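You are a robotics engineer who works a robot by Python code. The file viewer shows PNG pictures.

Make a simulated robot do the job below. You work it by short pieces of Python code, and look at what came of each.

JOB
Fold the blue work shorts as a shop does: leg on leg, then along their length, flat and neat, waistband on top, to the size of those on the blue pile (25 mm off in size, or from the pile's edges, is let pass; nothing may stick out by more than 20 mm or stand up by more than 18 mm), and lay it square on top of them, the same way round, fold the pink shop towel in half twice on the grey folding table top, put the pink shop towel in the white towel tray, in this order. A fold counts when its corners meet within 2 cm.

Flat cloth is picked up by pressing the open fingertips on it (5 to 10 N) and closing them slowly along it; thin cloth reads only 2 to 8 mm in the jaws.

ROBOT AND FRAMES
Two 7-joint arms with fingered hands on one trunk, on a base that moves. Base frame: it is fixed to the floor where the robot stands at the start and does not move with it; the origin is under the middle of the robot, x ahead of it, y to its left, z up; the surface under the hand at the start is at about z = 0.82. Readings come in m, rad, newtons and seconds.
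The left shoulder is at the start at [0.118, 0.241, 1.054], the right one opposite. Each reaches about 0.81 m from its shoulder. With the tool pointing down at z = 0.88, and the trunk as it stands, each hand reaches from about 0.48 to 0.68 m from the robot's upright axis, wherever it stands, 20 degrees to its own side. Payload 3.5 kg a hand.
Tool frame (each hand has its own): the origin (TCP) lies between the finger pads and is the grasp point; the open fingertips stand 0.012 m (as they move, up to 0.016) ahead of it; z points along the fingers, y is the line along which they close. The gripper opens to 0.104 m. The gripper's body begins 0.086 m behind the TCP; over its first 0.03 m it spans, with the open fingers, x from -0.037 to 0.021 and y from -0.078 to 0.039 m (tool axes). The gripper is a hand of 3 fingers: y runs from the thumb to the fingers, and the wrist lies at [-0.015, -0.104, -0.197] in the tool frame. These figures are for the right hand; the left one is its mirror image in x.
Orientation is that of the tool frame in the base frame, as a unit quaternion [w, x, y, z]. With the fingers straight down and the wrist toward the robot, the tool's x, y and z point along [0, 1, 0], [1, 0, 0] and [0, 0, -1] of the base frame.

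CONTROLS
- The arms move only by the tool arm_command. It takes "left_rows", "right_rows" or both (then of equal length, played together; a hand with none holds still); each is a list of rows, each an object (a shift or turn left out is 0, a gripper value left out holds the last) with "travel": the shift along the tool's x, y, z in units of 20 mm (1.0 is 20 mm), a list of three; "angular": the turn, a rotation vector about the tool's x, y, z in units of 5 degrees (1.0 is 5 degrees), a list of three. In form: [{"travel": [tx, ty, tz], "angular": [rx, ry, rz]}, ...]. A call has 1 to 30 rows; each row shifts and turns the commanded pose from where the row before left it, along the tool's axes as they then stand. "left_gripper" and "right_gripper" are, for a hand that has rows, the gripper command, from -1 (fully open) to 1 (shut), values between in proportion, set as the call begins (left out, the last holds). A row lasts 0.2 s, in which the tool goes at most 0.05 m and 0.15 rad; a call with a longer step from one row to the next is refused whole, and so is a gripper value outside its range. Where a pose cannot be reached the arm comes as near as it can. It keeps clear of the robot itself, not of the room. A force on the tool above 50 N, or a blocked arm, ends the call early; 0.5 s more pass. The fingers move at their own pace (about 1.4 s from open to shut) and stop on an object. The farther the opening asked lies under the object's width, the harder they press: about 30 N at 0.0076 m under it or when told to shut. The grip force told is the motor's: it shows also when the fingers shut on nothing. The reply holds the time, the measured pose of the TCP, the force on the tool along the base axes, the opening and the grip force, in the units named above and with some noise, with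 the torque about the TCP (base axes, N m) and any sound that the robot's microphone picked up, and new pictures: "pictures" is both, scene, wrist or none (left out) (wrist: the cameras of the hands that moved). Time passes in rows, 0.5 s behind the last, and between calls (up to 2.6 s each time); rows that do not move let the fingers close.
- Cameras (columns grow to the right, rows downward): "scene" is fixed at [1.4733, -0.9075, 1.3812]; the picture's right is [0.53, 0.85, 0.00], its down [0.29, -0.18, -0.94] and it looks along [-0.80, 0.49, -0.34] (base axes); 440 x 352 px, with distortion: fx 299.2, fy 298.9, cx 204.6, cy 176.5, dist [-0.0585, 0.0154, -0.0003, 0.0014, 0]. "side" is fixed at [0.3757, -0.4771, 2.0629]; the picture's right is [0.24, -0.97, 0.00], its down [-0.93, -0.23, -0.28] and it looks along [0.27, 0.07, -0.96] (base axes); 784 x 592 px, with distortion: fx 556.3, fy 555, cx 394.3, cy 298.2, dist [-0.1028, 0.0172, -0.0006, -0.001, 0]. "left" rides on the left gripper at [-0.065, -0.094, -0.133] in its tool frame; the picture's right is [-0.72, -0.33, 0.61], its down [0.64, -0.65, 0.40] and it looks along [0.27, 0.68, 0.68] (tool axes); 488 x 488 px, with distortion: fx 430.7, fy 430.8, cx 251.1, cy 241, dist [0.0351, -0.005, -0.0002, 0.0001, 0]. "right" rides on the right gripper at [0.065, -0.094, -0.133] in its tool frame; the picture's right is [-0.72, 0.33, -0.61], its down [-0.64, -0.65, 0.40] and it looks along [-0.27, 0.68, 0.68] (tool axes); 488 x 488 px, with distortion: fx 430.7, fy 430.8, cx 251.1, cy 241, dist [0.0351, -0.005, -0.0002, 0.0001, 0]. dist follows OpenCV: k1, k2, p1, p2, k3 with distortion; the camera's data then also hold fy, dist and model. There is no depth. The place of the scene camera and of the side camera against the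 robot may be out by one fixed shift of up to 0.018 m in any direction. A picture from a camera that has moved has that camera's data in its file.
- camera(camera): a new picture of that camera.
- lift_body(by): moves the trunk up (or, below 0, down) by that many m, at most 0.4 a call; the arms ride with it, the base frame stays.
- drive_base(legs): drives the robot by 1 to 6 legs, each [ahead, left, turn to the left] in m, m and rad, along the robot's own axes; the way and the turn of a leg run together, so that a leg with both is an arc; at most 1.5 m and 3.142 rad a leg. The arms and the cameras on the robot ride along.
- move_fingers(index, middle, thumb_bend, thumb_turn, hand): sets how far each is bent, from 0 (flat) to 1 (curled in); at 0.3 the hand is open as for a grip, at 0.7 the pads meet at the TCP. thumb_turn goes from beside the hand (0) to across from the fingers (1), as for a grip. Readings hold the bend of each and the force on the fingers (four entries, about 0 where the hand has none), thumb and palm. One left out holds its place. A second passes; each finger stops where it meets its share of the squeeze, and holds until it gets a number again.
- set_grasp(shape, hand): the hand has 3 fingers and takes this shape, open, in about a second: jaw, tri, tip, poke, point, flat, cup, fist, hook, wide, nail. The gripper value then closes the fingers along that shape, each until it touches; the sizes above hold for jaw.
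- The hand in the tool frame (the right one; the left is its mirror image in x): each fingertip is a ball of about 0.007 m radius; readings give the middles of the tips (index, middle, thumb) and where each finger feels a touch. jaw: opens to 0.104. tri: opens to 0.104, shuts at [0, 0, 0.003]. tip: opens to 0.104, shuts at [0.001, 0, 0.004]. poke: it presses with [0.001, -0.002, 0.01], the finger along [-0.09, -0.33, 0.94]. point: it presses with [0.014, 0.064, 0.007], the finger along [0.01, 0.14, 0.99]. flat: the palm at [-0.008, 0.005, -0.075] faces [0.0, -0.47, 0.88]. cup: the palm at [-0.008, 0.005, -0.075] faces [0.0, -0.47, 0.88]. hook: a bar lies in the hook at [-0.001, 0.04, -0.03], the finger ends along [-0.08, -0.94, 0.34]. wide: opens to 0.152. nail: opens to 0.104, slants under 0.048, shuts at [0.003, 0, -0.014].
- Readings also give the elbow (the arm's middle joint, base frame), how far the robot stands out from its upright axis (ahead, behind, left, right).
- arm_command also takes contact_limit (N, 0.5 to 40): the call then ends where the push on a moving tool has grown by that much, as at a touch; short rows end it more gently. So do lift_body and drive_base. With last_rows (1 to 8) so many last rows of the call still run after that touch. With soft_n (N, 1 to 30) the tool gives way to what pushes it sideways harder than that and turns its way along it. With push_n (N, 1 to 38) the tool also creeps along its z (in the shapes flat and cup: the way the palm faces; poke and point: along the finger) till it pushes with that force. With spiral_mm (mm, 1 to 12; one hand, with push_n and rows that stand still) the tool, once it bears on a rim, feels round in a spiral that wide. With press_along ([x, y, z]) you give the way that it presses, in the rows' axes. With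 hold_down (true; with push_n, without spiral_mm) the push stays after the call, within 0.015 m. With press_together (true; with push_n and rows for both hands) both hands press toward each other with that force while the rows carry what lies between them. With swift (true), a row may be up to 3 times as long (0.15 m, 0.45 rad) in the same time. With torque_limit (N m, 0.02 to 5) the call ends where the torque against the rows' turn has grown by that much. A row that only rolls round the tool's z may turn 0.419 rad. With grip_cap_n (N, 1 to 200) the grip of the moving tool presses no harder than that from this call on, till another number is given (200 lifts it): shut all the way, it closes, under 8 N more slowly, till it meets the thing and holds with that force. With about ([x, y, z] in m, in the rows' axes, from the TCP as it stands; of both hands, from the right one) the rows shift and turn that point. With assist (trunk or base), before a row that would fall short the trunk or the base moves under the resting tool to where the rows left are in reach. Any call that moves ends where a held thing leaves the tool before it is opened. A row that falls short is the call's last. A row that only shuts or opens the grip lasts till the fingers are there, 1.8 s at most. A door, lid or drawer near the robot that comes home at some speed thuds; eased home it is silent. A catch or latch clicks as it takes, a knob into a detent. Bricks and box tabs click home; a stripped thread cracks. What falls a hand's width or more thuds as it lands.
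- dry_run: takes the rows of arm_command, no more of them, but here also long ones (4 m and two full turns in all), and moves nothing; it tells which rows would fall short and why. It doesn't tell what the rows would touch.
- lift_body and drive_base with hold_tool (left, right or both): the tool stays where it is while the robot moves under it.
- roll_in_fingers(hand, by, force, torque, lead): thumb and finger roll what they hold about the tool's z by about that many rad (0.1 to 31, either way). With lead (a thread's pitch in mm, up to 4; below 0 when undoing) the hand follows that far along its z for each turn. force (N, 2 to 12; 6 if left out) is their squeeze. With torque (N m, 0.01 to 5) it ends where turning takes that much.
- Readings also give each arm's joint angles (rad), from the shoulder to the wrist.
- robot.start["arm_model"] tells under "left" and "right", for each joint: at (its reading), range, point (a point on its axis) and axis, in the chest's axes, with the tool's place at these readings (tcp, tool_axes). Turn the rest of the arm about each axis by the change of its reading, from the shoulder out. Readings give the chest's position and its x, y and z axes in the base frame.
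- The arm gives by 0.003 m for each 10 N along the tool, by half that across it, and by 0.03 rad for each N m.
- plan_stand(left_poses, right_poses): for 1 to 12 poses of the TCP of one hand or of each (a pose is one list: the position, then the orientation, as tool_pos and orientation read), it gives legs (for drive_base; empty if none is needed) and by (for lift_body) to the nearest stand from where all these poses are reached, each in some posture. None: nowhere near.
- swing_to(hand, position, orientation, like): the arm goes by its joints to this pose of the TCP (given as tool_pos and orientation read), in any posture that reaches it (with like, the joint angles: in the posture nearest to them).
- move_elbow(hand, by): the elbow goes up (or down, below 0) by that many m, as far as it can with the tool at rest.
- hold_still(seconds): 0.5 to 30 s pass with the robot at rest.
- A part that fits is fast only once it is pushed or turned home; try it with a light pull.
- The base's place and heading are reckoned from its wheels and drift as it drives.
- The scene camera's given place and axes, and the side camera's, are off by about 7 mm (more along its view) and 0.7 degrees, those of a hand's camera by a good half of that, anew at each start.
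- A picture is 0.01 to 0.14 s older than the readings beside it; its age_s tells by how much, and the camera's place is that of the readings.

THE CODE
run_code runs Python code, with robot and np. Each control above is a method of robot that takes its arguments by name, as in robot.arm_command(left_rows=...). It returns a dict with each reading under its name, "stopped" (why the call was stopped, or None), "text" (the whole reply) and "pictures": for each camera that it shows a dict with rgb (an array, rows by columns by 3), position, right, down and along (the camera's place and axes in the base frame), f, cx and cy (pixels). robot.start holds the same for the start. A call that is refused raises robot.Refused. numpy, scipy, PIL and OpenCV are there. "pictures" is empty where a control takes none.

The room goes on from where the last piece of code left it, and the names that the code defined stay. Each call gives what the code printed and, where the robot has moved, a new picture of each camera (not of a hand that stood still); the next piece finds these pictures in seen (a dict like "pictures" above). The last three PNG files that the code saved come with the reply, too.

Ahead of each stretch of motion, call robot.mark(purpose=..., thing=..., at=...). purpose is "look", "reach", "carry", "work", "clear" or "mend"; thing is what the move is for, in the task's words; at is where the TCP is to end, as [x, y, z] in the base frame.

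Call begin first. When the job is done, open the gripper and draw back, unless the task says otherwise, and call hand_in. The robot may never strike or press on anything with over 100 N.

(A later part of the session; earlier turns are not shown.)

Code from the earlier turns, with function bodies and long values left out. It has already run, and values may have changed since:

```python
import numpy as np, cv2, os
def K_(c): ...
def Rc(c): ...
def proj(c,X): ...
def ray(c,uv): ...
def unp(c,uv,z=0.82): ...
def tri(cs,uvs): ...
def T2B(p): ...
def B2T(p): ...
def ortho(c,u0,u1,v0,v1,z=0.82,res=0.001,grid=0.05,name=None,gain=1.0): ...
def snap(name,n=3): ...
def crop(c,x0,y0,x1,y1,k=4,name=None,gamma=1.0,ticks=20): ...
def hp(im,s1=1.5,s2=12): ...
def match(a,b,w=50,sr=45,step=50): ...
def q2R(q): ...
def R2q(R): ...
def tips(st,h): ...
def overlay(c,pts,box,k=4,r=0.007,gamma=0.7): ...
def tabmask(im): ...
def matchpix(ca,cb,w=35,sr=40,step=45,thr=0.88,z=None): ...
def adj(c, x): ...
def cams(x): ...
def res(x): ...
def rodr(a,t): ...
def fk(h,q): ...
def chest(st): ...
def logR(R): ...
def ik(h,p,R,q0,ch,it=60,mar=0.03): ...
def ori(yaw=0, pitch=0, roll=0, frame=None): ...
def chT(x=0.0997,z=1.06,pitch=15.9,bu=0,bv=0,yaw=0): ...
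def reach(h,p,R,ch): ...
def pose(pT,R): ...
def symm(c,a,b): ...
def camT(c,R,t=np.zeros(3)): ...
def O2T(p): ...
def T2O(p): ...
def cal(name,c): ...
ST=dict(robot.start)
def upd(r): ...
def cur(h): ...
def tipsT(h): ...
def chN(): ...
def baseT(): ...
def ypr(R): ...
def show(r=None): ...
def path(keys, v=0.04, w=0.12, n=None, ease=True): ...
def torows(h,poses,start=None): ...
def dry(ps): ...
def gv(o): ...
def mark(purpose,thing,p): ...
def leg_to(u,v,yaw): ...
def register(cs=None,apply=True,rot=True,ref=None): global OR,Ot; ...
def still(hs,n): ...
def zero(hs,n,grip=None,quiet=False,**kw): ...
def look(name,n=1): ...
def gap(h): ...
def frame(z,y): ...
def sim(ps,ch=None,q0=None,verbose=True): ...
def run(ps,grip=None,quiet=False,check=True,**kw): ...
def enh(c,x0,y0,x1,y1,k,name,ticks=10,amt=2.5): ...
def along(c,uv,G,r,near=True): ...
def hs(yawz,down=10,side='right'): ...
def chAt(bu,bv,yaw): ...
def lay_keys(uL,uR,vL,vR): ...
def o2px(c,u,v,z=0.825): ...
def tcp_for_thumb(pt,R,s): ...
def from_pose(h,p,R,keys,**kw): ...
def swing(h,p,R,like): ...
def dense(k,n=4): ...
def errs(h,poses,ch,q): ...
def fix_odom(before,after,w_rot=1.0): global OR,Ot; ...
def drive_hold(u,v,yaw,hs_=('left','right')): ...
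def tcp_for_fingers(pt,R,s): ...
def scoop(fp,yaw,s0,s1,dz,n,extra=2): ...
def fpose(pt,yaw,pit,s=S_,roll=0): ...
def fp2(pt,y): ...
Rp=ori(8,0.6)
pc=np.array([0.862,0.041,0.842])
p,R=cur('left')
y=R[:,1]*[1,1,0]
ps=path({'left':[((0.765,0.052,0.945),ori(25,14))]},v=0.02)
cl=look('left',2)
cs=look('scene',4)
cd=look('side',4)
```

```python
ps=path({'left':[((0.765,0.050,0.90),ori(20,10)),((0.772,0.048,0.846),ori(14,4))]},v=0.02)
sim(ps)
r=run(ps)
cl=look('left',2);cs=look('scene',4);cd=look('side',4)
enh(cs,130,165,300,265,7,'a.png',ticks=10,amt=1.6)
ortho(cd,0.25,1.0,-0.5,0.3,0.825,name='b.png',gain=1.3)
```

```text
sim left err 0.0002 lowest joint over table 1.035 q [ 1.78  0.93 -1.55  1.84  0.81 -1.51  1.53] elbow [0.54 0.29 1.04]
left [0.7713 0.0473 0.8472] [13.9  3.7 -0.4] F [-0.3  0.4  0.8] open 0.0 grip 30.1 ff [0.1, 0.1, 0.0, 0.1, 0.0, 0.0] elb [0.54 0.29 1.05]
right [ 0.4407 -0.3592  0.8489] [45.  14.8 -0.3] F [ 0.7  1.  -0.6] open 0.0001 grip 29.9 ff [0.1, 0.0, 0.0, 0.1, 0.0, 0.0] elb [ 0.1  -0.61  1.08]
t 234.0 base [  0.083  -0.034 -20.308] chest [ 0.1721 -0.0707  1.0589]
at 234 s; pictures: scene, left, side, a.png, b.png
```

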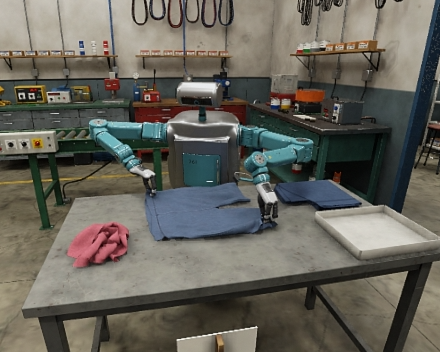

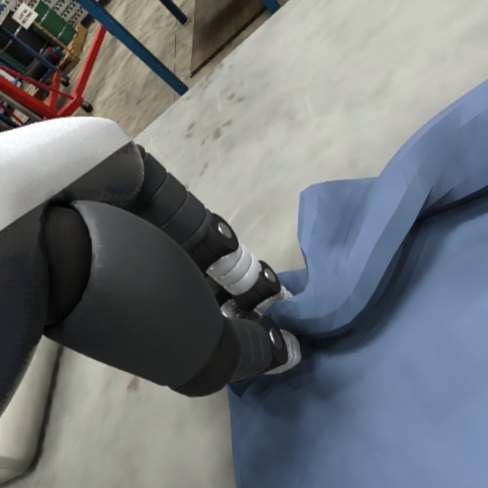

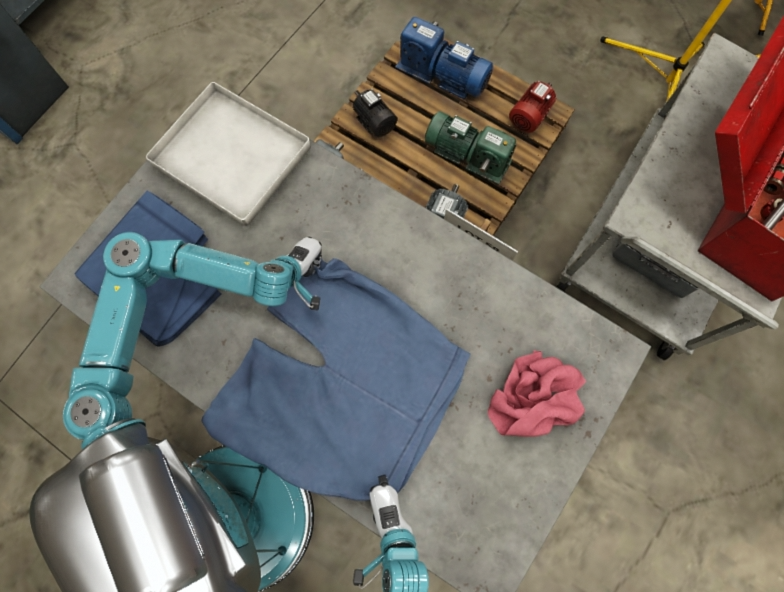

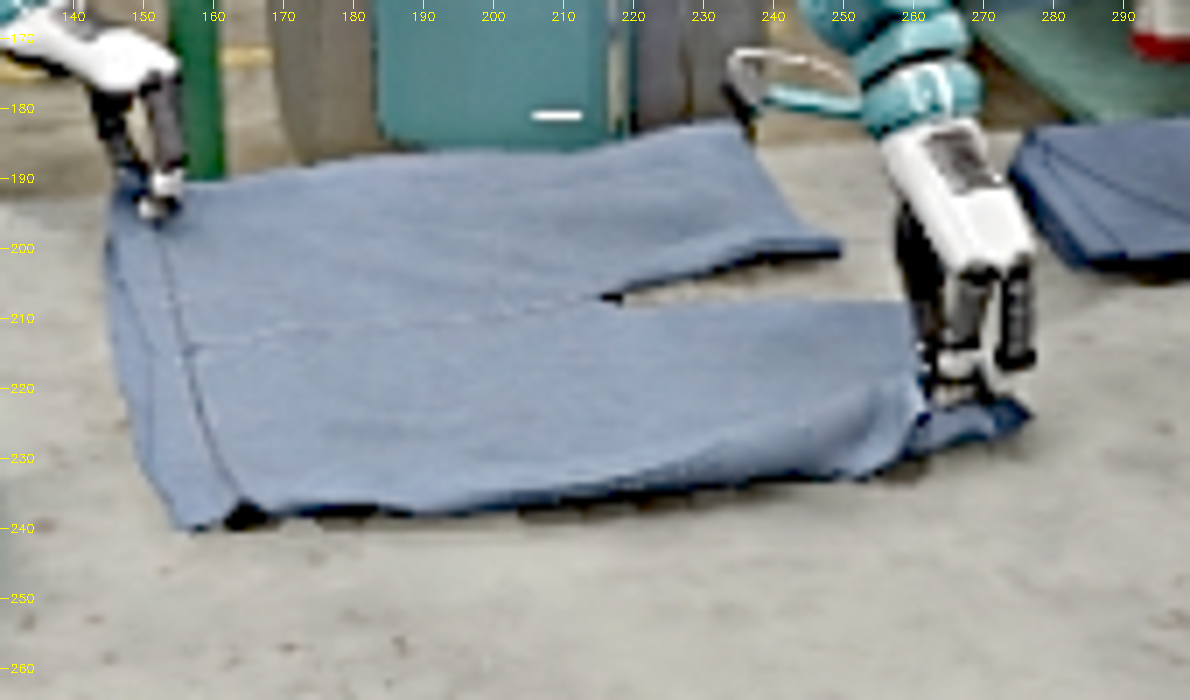

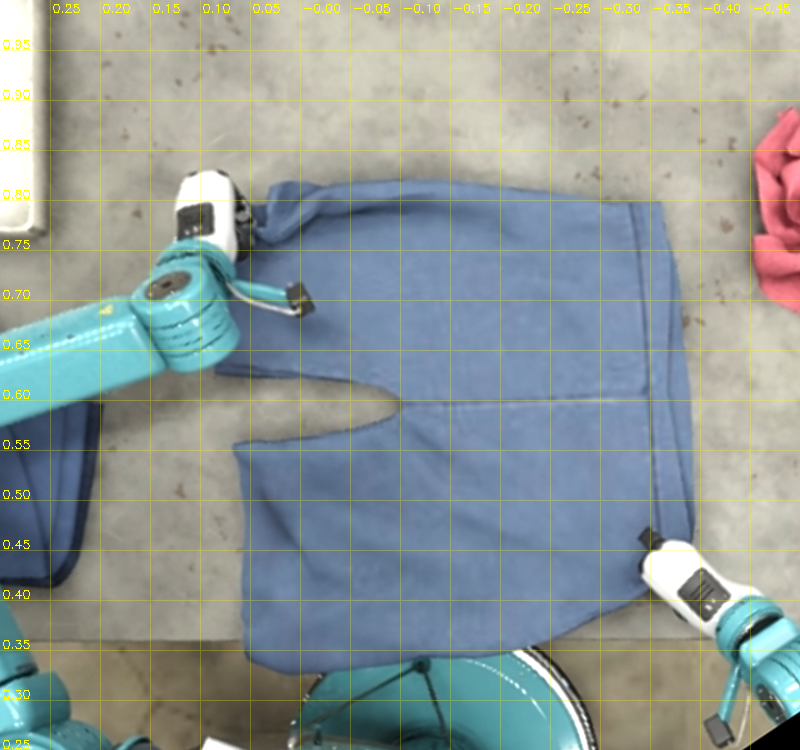

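```python
p,R=cur('left')
r=run(path({'left':[((0.772,0.047,0.836),ori(12,-4))]},v=0.008),quiet=True)
r=zero(['left'],3,push_n=4)
print(tipsT('left'),ST['left_bend'])
r=upd(robot.move_fingers(hand='left',thumb_bend=0.1));show(r)
print(tipsT('left'),ST['left_bend'])
cl=look('left',2);cs=look('scene',4);cd=look('side',4)
enh(cs,130,165,300,265,7,'a.png',ticks=10,amt=1.6)
ortho(cd,0.25,1.0,-0.5,0.3,0.825,name='b.png',gain=1.3)
```

```text
left [0.7733 0.0476 0.8389] [12.1 -3.7  0.1] F [-0.5 -1.7  4. ] open 0.0 grip 30.4 ff [0.0, 0.1, 0.1, 0.0, 0.0, 0.0] elb [0.54 0.29 1.04]
right [ 0.4405 -0.3594  0.8487] [45.  14.8 -0.3] F [1.3 0.5 0.7] open 0.0001 grip 30.3 ff [0.0, 0.1, 0.0, 0.0, 0.1, 0.1] elb [ 0.1  -0.61  1.08]
t 235.7 base [  0.083  -0.035 -20.308] chest [ 0.1718 -0.071   1.0589]
[[0.7758 0.0411 0.8346]
 [0.7757 0.0598 0.8351]
 [0.7593 0.0468 0.8357]] [0.71, 0.7, 0.68, 1.0]
left [0.7739 0.0476 0.8366] [12.3 -3.7  0.2] F [-0.   0.1  0.5] open 0.0365 grip 0.0 ff [0.0, 0.0, 0.0, 0.0, 0.0, 0.1] elb [0.54 0.28 1.04]
right [ 0.4408 -0.3594  0.8489] [45.  14.8 -0.3] F [-0.3  0.2 -0.2] open 0.0001 grip 29.9 ff [0.1, 0.1, 0.0, 0.0, 0.0, 0.0] elb [ 0.1  -0.61  1.08]
t 236.7 base [  0.083  -0.035 -20.308] chest [ 0.1722 -0.0708  1.0588]
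[[0.7545 0.0402 0.8453]
 [0.7635 0.055  0.8405]
 [0.7035 0.0457 0.8454]] [0.79, 0.75, 0.21, 0.99]
at 237 s; pictures: scene, left, side, a.png, b.png
```

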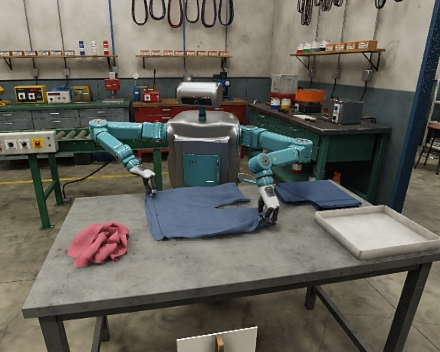

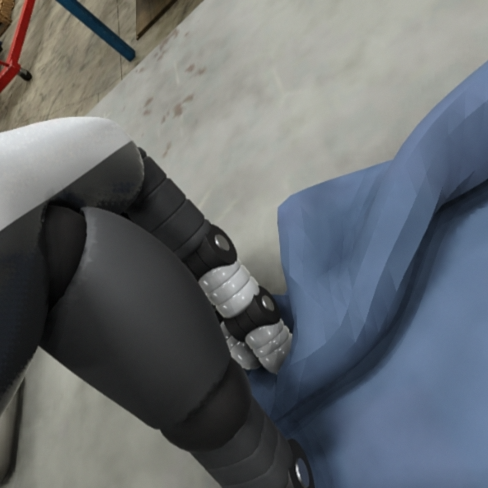

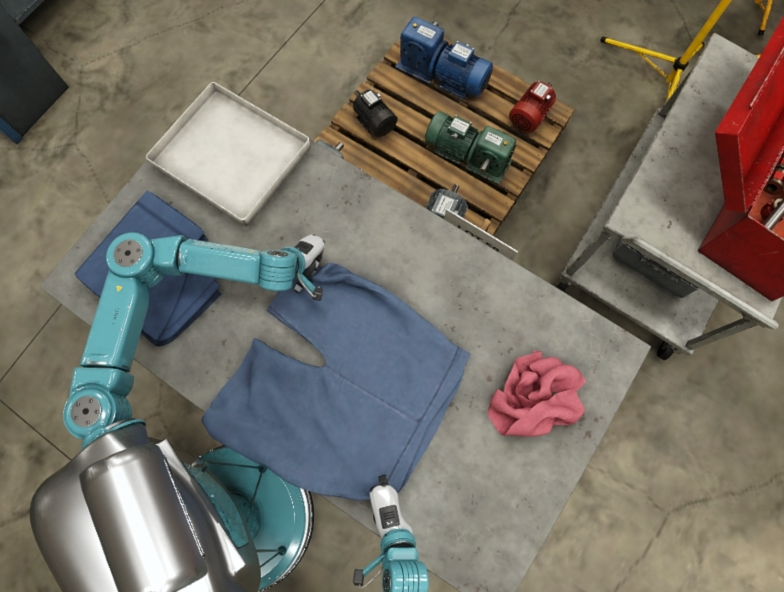

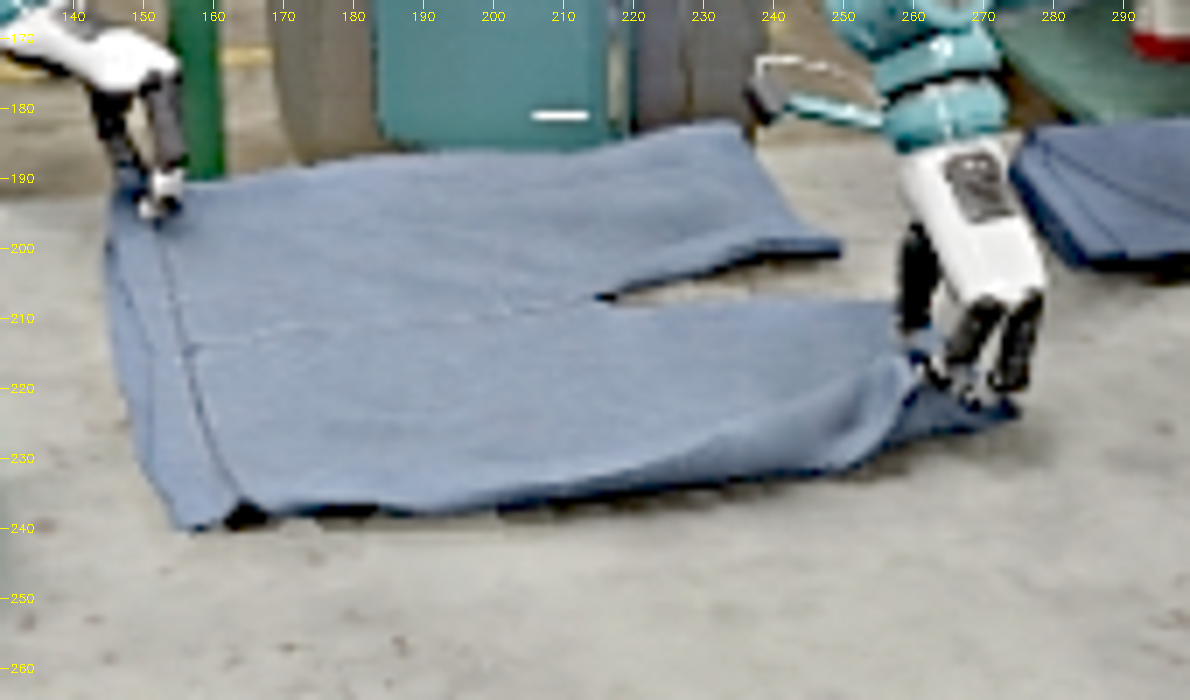

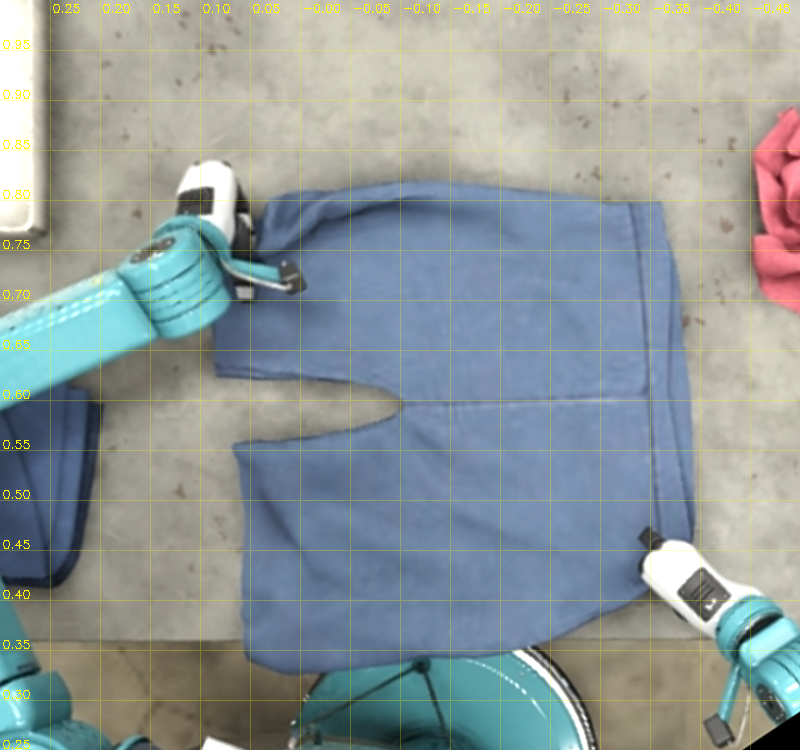

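```python
cl=look('left',3);cs=look('scene',8);cd=look('side',8)
enh(cd,290,235,420,330,9,'a.png',ticks=10,amt=2.0)
crop(cl,230,40,488,440,3,'b.png',gamma=0.7)
enh(cs,215,200,285,245,16,'c.png',ticks=5,amt=1.6)
```

```text
at 237 s; pictures: a.png, b.png, c.png
```

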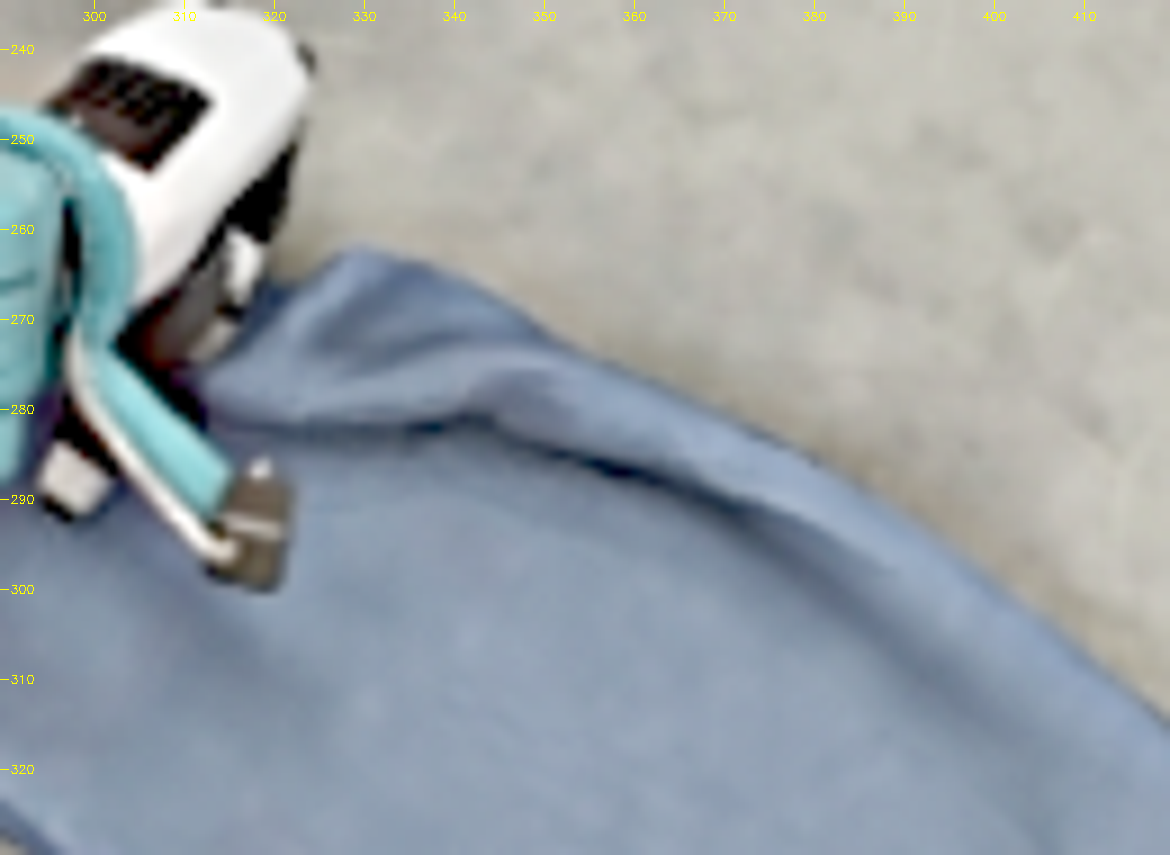

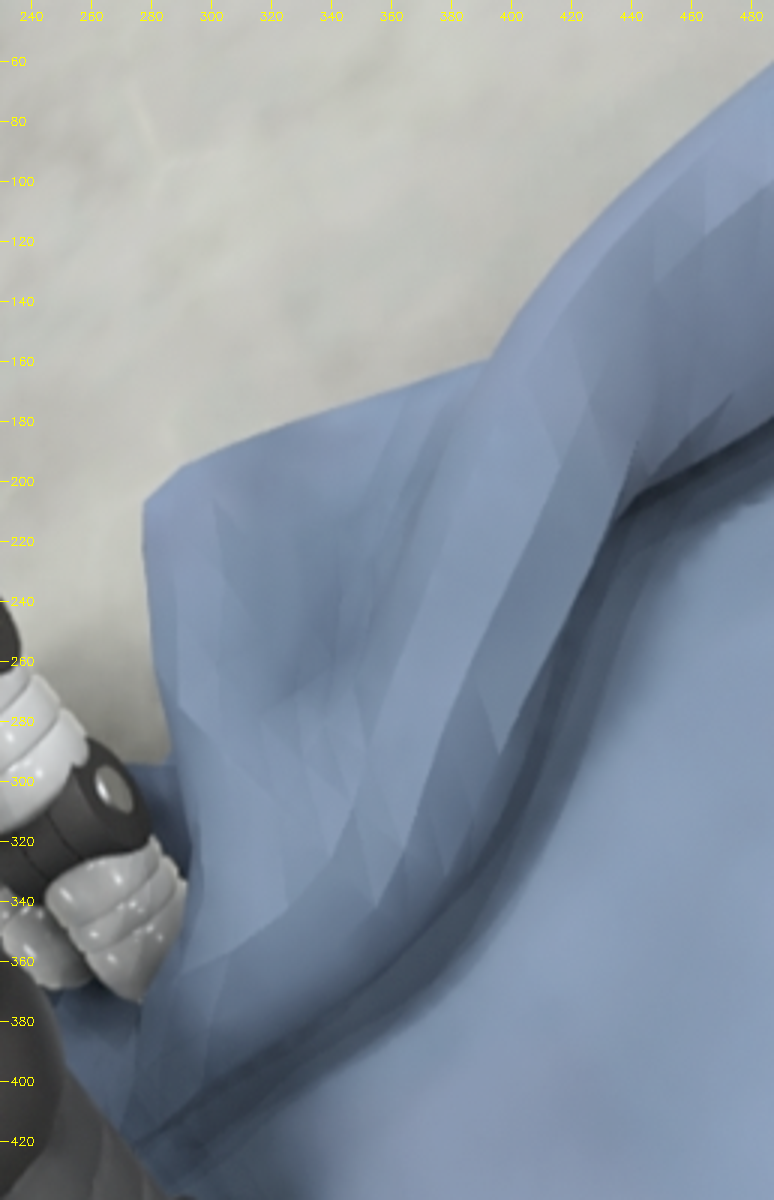

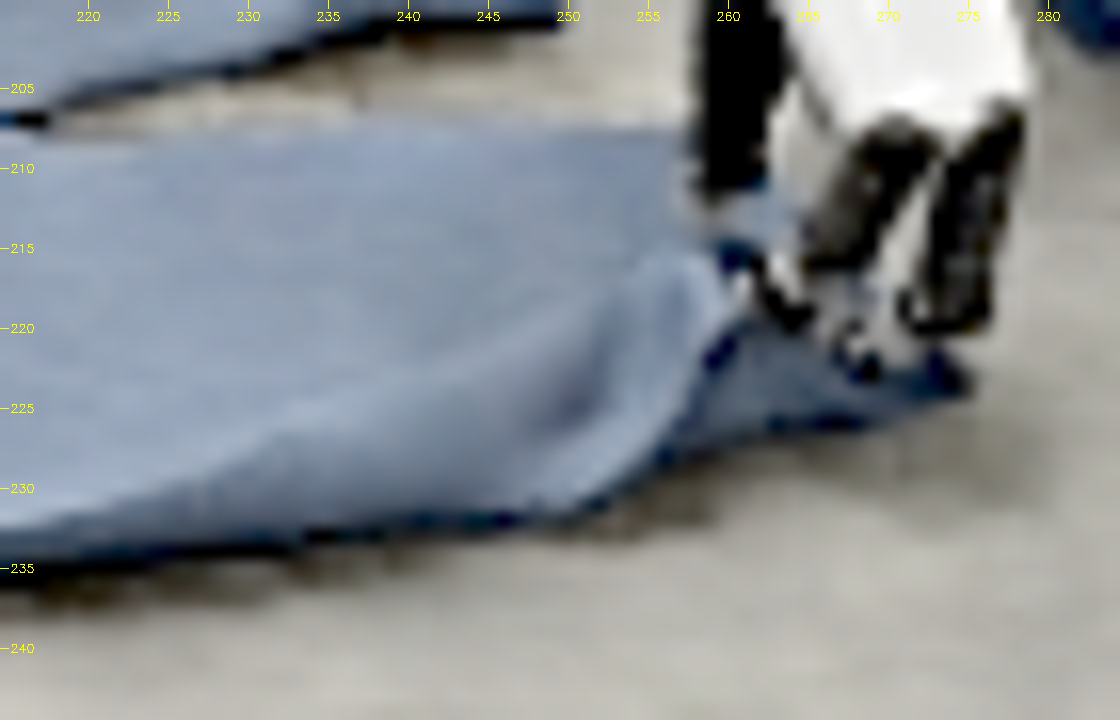

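```python
for uv in [(250,231.5),(245,232),(240,232.3),(230,233.3),(220,234.5)]: print(uv,unp(cs,np.array([uv],float),0.823))
print('hollow',tri([cl,cd],[(345,240),(333,270)]))
print('tipfold',tri([cl,cd],[(283,200),(328.5,262)]))
print('cross',tri([cl,cd],[(360,170),(340,265)]))
print('ridge',tri([cl,cd],[(440,205),(342,281)]))
for uv in [(300,191),(340,176),(390,160)]: print(unp(cl,np.array([uv],float),0.826),unp(cl,np.array([uv],float),0.836))
```

```text
(250, 231.5) [[ 0.8015 -0.0211  0.823 ]]
(245, 232) [[ 0.8014 -0.04    0.823 ]]
(240, 232.3) [[ 0.8    -0.0583  0.823 ]]
(230, 233.3) [[ 0.7998 -0.0954  0.823 ]]
(220, 234.5) [[ 0.801  -0.1325  0.823 ]]
hollow (array([0.7883, 0.0102, 0.8292]), [0.0007, 0.0007])
tipfold (array([0.7904, 0.0167, 0.8668]), [0.0032, 0.0032])
cross (array([ 0.8023, -0.0052,  0.8461]), [0.0048, 0.0048])
ridge (array([ 0.7751, -0.0258,  0.8412]), [0.0005, 0.0005])
[[0.8244 0.0208 0.826 ]] [[0.8159 0.0173 0.836 ]]
[[0.8192 0.0017 0.826 ]] [[ 0.811  -0.0004  0.836 ]]
[[ 0.8123 -0.0188  0.826 ]] [[ 0.8046 -0.0195  0.836 ]]
at 237 s; pictures: none, as the robot has not moved
```

```python
p,R=cur('left')
a1=fpose((0.812,0.02,0.885),0,-10);a2=fpose((0.798,-0.008,0.862),-5,-11);a3=fpose((0.797,-0.010,0.836),-5,-11)
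ps=path({'left':[(p+[0,0,0.03],ori(10,-5)),a1,a2,a3]},v=0.012,w=0.05)
print(len(ps['left']));sim(ps)
mark('work','blue work shorts',fpose((0.878,-0.02,0.829),0,-11)[0])
r=run(ps,grip={'left':-1},quiet=True)
r=zero(['left'],3,push_n=4)
print(tipsT('left'))
p,R=cur('left')
ps=path({'left':[(p+[0.04,0.0,0],ori(-2,-11)),(p+[0.08,-0.010,0],ori(2,-11))]},v=0.012)
sim(ps)
r=run(ps,push_n=4)
print(tipsT('left'))
cl=look('left',2);cs=look('scene',4);cd=look('side',4)
enh(cs,130,165,300,265,7,'a.png',ticks=10,amt=1.6)
ortho(cd,0.25,1.0,-0.5,0.3,0.825,name='b.png',gain=1.3)
```

```text
13
sim left err 0.0003 lowest joint over table 1.046 q [ 1.83  0.84 -1.5   1.71  1.15 -1.43  1.14] elbow [0.55 0.27 1.05]
left [ 0.7366 -0.0039  0.8474] [ -5.3 -11.    0.2] F [ 0.1  0.5 -0.1] open 0.0982 grip 0.1 ff [0.1, 0.0, 0.0, 0.0, 0.0, 0.0] elb [0.55 0.27 1.05]
right [ 0.4406 -0.3593  0.8487] [45.  14.8 -0.3] F [0.7 0.7 0.8] open 0.0001 grip 30.1 ff [0.1, 0.0, 0.1, 0.1, 0.1, 0.1] elb [ 0.1  -0.61  1.08]
t 240.7 base [  0.083  -0.035 -20.308] chest [ 0.1727 -0.0704  1.0594]
[[ 0.7911 -0.0155  0.8334]
 [ 0.7942  0.0018  0.8325]
 [ 0.6775  0.0022  0.8565]]
sim left err 0.0003 lowest joint over table 1.048 q [ 1.82  0.65 -1.5   1.27  1.15 -1.38  1.03] elbow [0.57 0.21 1.05]
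left [ 0.8152 -0.0161  0.8432] [  1.3 -10.4  -0.6] F [-6.2 -2.1  9. ] open 0.1009 grip 0.0 ff [0.1, 0.0, 0.0, 0.0, 0.0, 0.0] elb [0.57 0.21 1.04]
right [ 0.4405 -0.3583  0.849 ] [44.9 14.9 -0.4] F [3.8 2.8 0.2] open 0.0001 grip 30.2 ff [0.0, 0.0, 0.1, 0.0, 0.0, 0.1] elb [ 0.11 -0.61  1.08]
t 242.8 base [  0.083  -0.034 -20.308] chest [ 0.1711 -0.0709  1.0594]
[[ 0.8749 -0.0201  0.8308]
 [ 0.8699 -0.004   0.8286]
 [ 0.7557 -0.0169  0.8517]]
at 244 s; pictures: scene, left, side, a.png, b.png
```

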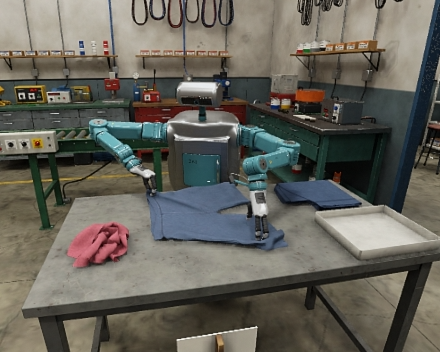

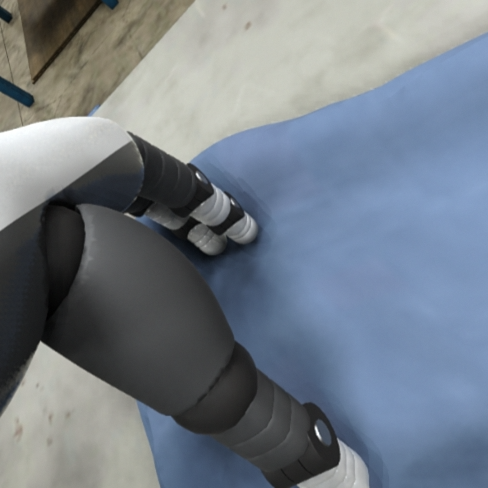

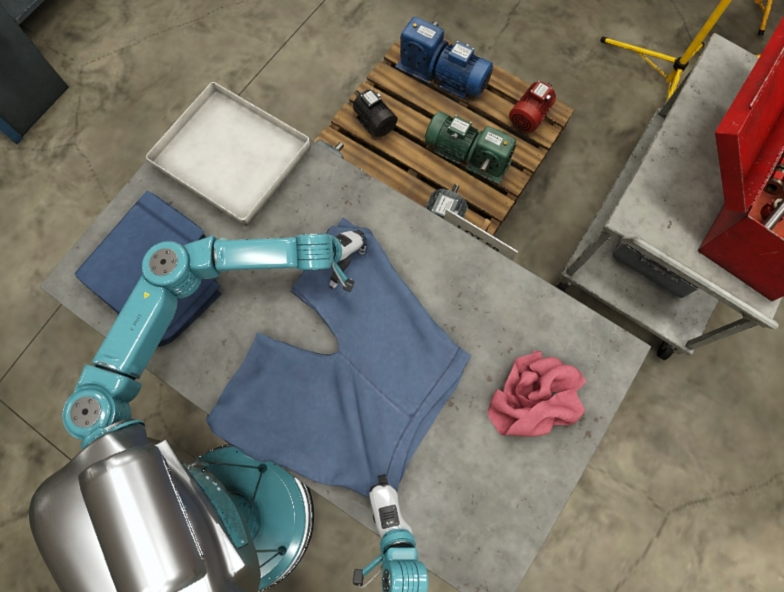

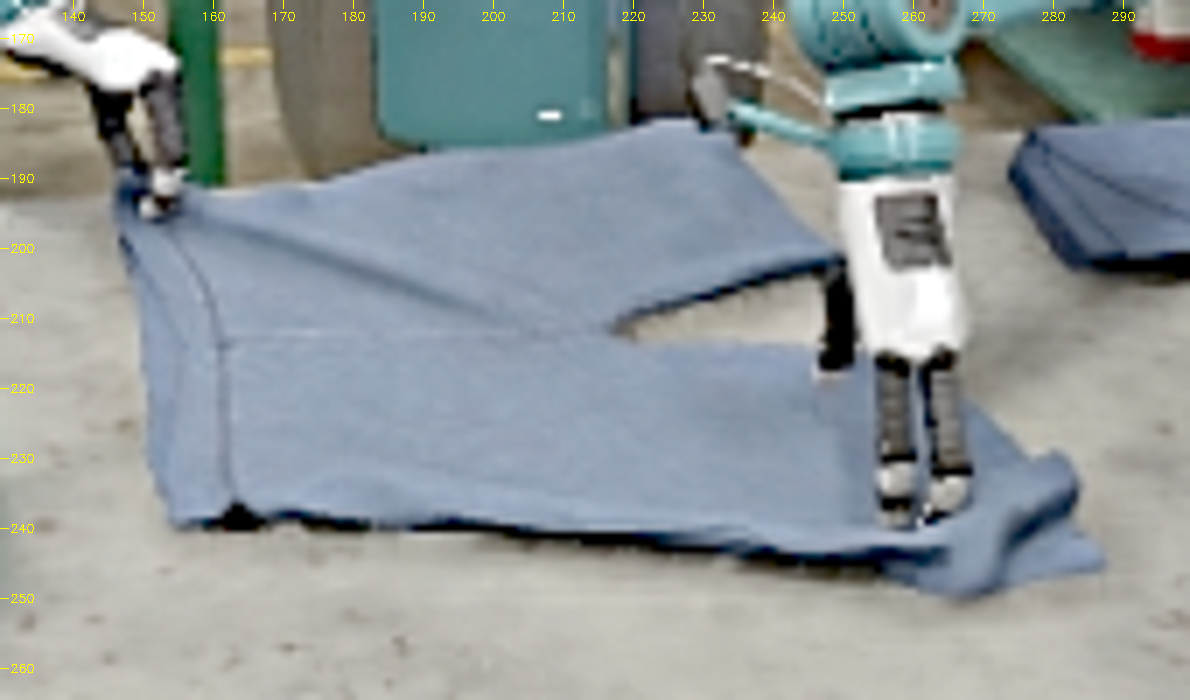

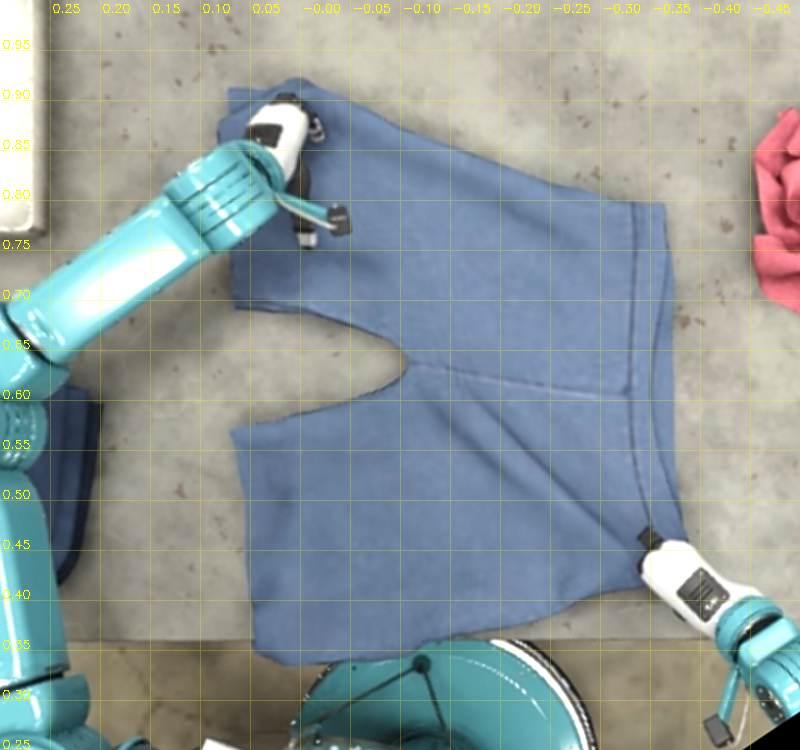

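```python
p,R=cur('left')
ps=path({'left':[(p+[-0.028,-0.010,0.001],R)]},v=0.009)
mark('mend','blue work shorts',p+[-0.028,-0.010,0])
r=run(ps,push_n=4)
print(tipsT('left'))
cl=look('left',2);cs=look('scene',4);cd=look('side',4)
enh(cs,130,165,300,265,7,'a.png',ticks=10,amt=1.6)
ortho(cd,0.25,1.0,-0.5,0.3,0.825,name='b.png',gain=1.3)
```

```text
left [ 0.7888 -0.025   0.8448] [  1.8 -10.7  -0.3] F [-0.2 -0.6  3.3] open 0.0972 grip 0.0 ff [0.0, 0.0, 0.1, 0.0, 0.0, 0.0] elb [0.57 0.22 1.04]
right [ 0.4393 -0.3587  0.8494] [45.  14.8 -0.3] F [ 1.1  1.3 -0.1] open 0.0001 grip 29.9 ff [0.0, 0.0, 0.1, 0.1, 0.1, 0.0] elb [ 0.1  -0.6   1.08]
t 245.4 base [  0.083  -0.035 -20.308] chest [ 0.1717 -0.0709  1.06  ]
[[ 0.8458 -0.0293  0.8311]
 [ 0.8476 -0.0113  0.8288]
 [ 0.7294 -0.0262  0.8536]]
at 246 s; pictures: scene, left, side, a.png, b.png
```

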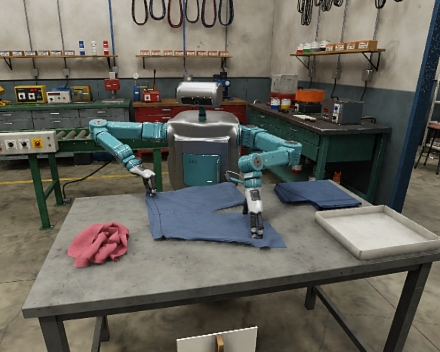

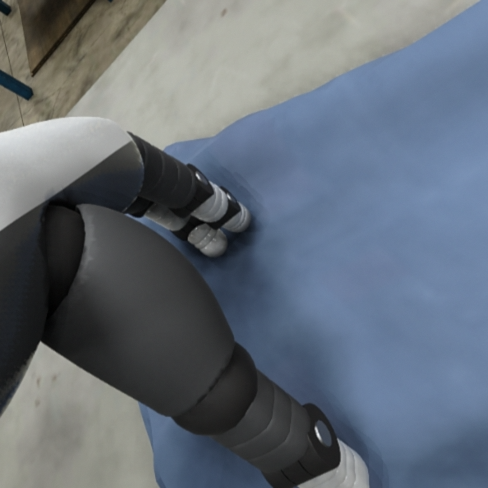

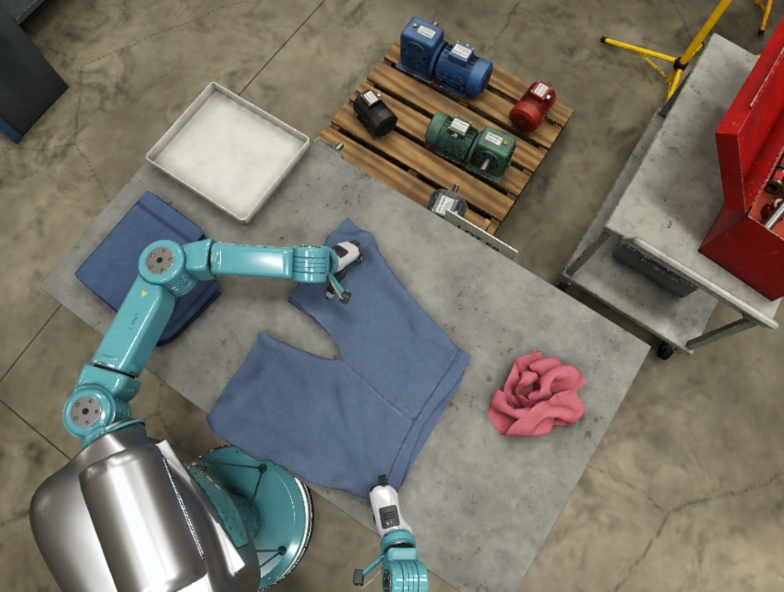

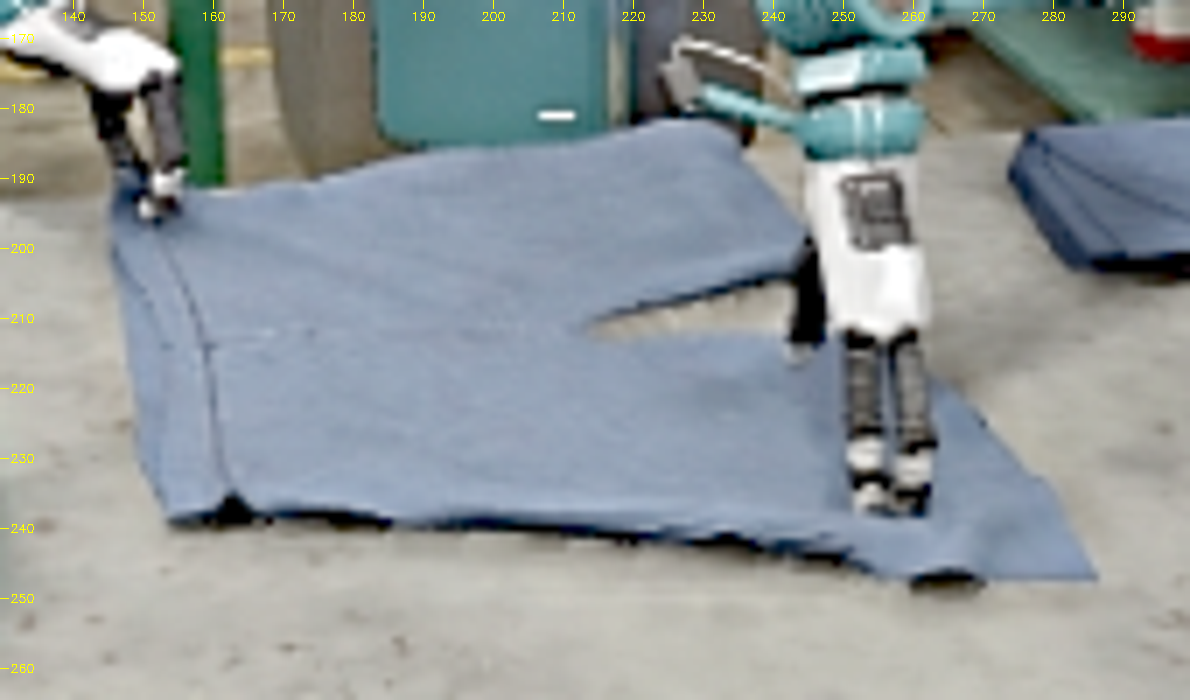

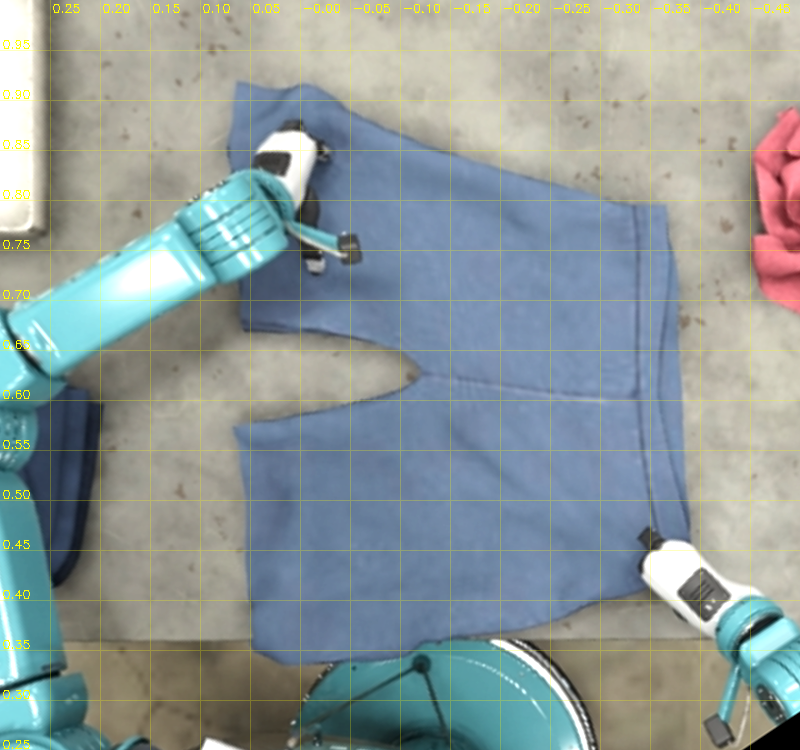

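```python
p,R=cur('left')
Rp=ori(-16,0.6);fpt=np.array([0.818,-0.135,0.838])
pc=tcp_for_fingers(fpt,Rp,0.119);print(pc)
ps=path({'left':[(p+[-0.003,-0.008,0.02],ori(0,-9)),(pc+[0.002,0.015,0.02],ori(-14,-1)),(pc,Rp)]},v=0.025,w=0.08)
sim(ps)
mark('mend','blue work shorts',pc)
r=run(ps,quiet=True)
r=zero(['left'],4,push_n=8)
print(tipsT('left'))
cl=look('left',2)
p,R=cur('left');y=R[:,1]*[1,1,0]
ps={'left':[(p-y*0.034*min(1,(i+1)/9),R) for i in range(11)]}
r=run(ps,grip={'left':gv(0.030)},push_n=8)
print(tipsT('left'),gap('left'))
cl=look('left',2);cs=look('scene',4);cd=look('side',4)
enh(cs,130,165,300,265,7,'a.png',ticks=10,amt=1.6)
ortho(cd,0.25,1.0,-0.5,0.3,0.825,name='b.png',gain=1.3)
```

```text
[ 0.7608 -0.1186  0.8414]
sim left err 0.0002 lowest joint over table 1.035 q [ 1.77  0.58 -1.51  1.58  0.92 -1.28  1.15] elbow [0.57 0.19 1.04]
left [ 0.7612 -0.1179  0.8323] [-15.8   0.7  -0.1] F [-0.4  0.6  6.5] open 0.1014 grip 0.0 ff [0.0, 0.1, 0.1, 0.0, 0.0, 0.1] elb [0.57 0.19 1.03]
right [ 0.439  -0.3586  0.8495] [45.  14.8 -0.3] F [ 1.2  1.5 -0.3] open 0.0001 grip 30.0 ff [0.1, 0.1, 0.1, 0.1, 0.1, 0.0] elb [ 0.1  -0.61  1.08]
t 248.8 base [  0.083  -0.034 -20.308] chest [ 0.1708 -0.0713  1.0598]
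[[ 0.8157 -0.1397  0.8301]
 [ 0.8213 -0.1236  0.8305]
 [ 0.7037 -0.1009  0.8291]]
left [ 0.728  -0.1091  0.8328] [-15.7   0.5  -0.3] F [ 1.3 -1.  11. ] open 0.0126 grip 1.3 ff [0.1, 0.0, 0.0, 0.0, 0.0, 0.0] elb [0.57 0.21 1.03]
right [ 0.4391 -0.3588  0.8493] [45.  14.8 -0.3] F [ 0.6  1.2 -0.7] open 0.0001 grip 29.5 ff [0.0, 0.1, 0.0, 0.0, 0.0, 0.0] elb [ 0.1  -0.61  1.08]
t 251.5 base [  0.083  -0.035 -20.308] chest [ 0.1708 -0.0715  1.0597]
[[ 0.7345 -0.1176  0.8297]
 [ 0.7417 -0.1019  0.8299]
 [ 0.7125 -0.1053  0.8301]] [0.0245 0.0272]
at 251 s; pictures: scene, left, side, a.png, b.png
```

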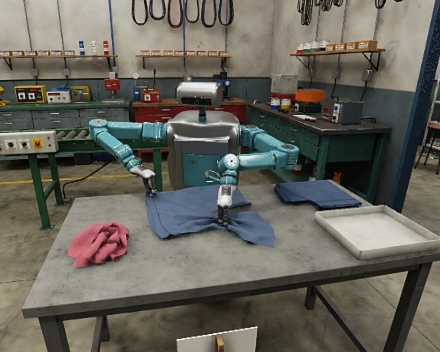

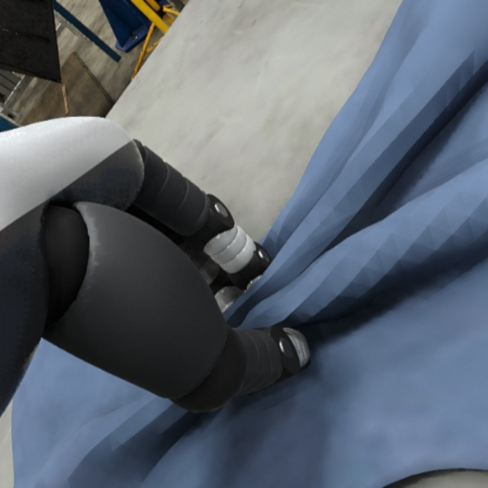

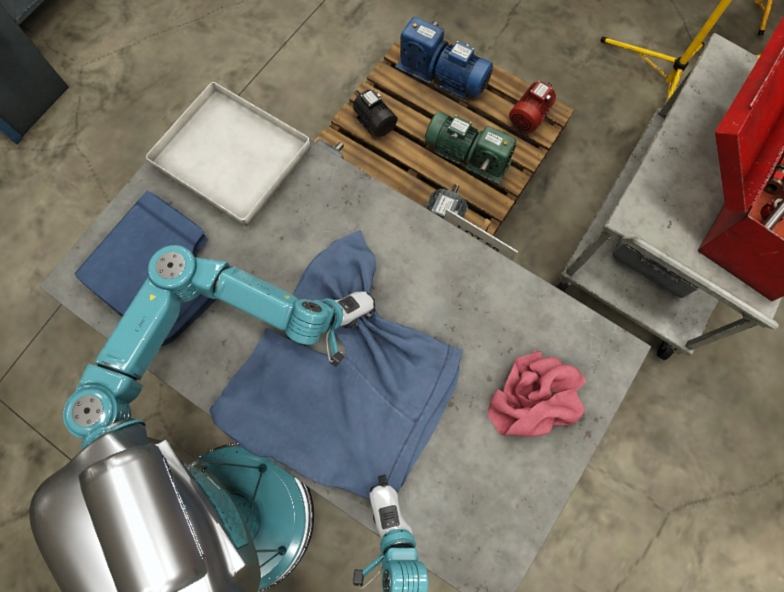

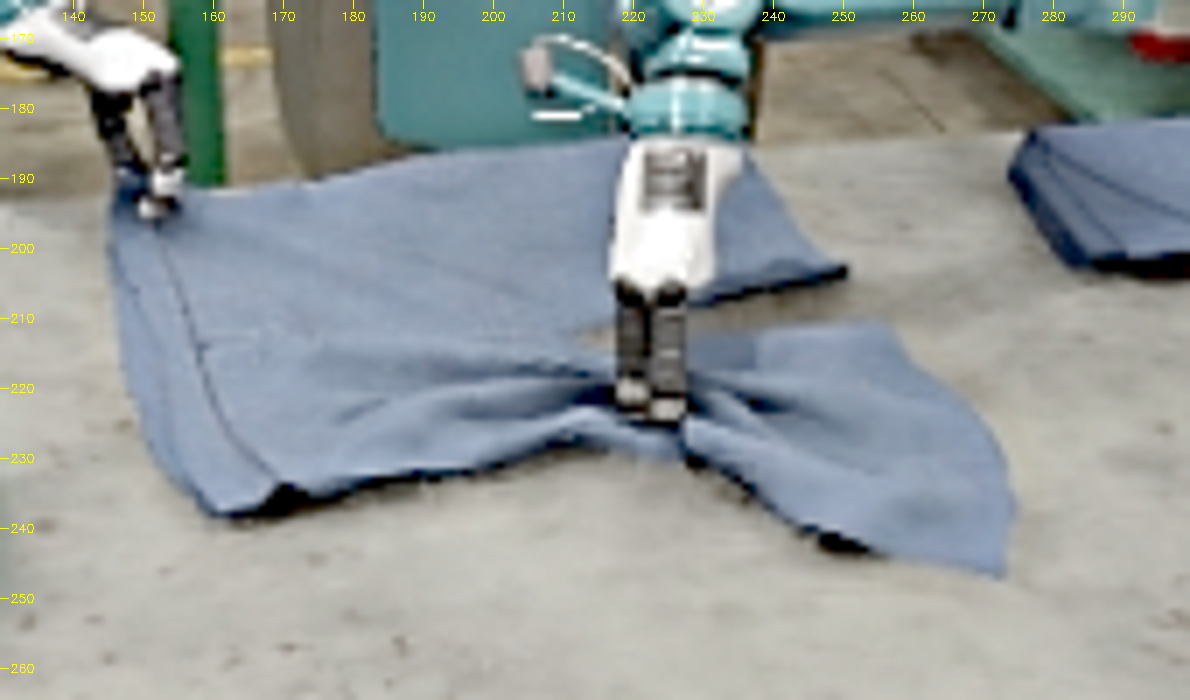

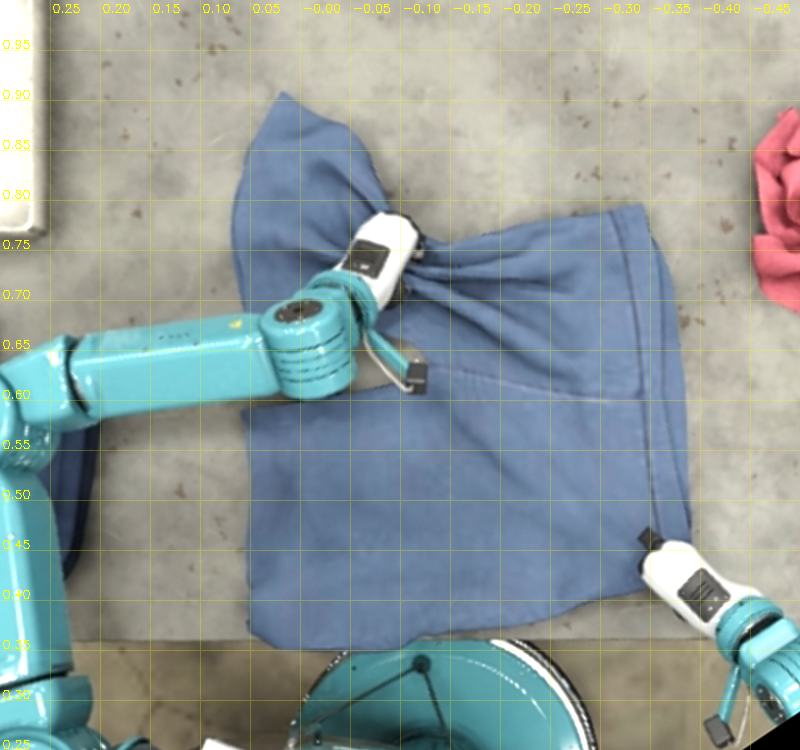

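```python
cs=look('scene',10);cd=look('side',8);cl=look('left',2)
for uv in [(222,230.5),(215,229),(205,230),(232,233)]: print(uv,unp(cs,np.array([uv],float),0.823))
print(proj(cs,tipsT('left')))
enh(cs,185,205,265,250,14,'a.png',ticks=5,amt=1.6)
enh(cd,330,265,470,375,8,'b.png',ticks=10,amt=2.0)
crop(cl,200,0,488,340,3,'c.png',gamma=0.7)
```

```text
(222, 230.5) [[ 0.7755 -0.1187  0.823 ]]
(215, 229) [[ 0.7603 -0.1412  0.823 ]]
(205, 230) [[ 0.7605 -0.1786  0.823 ]]
(232, 233) [[ 0.7992 -0.0879  0.823 ]]
[[219.5972 223.3836]
 [224.1571 223.8959]
 [221.3602 220.2311]]
at 251 s; pictures: a.png, b.png, c.png
```

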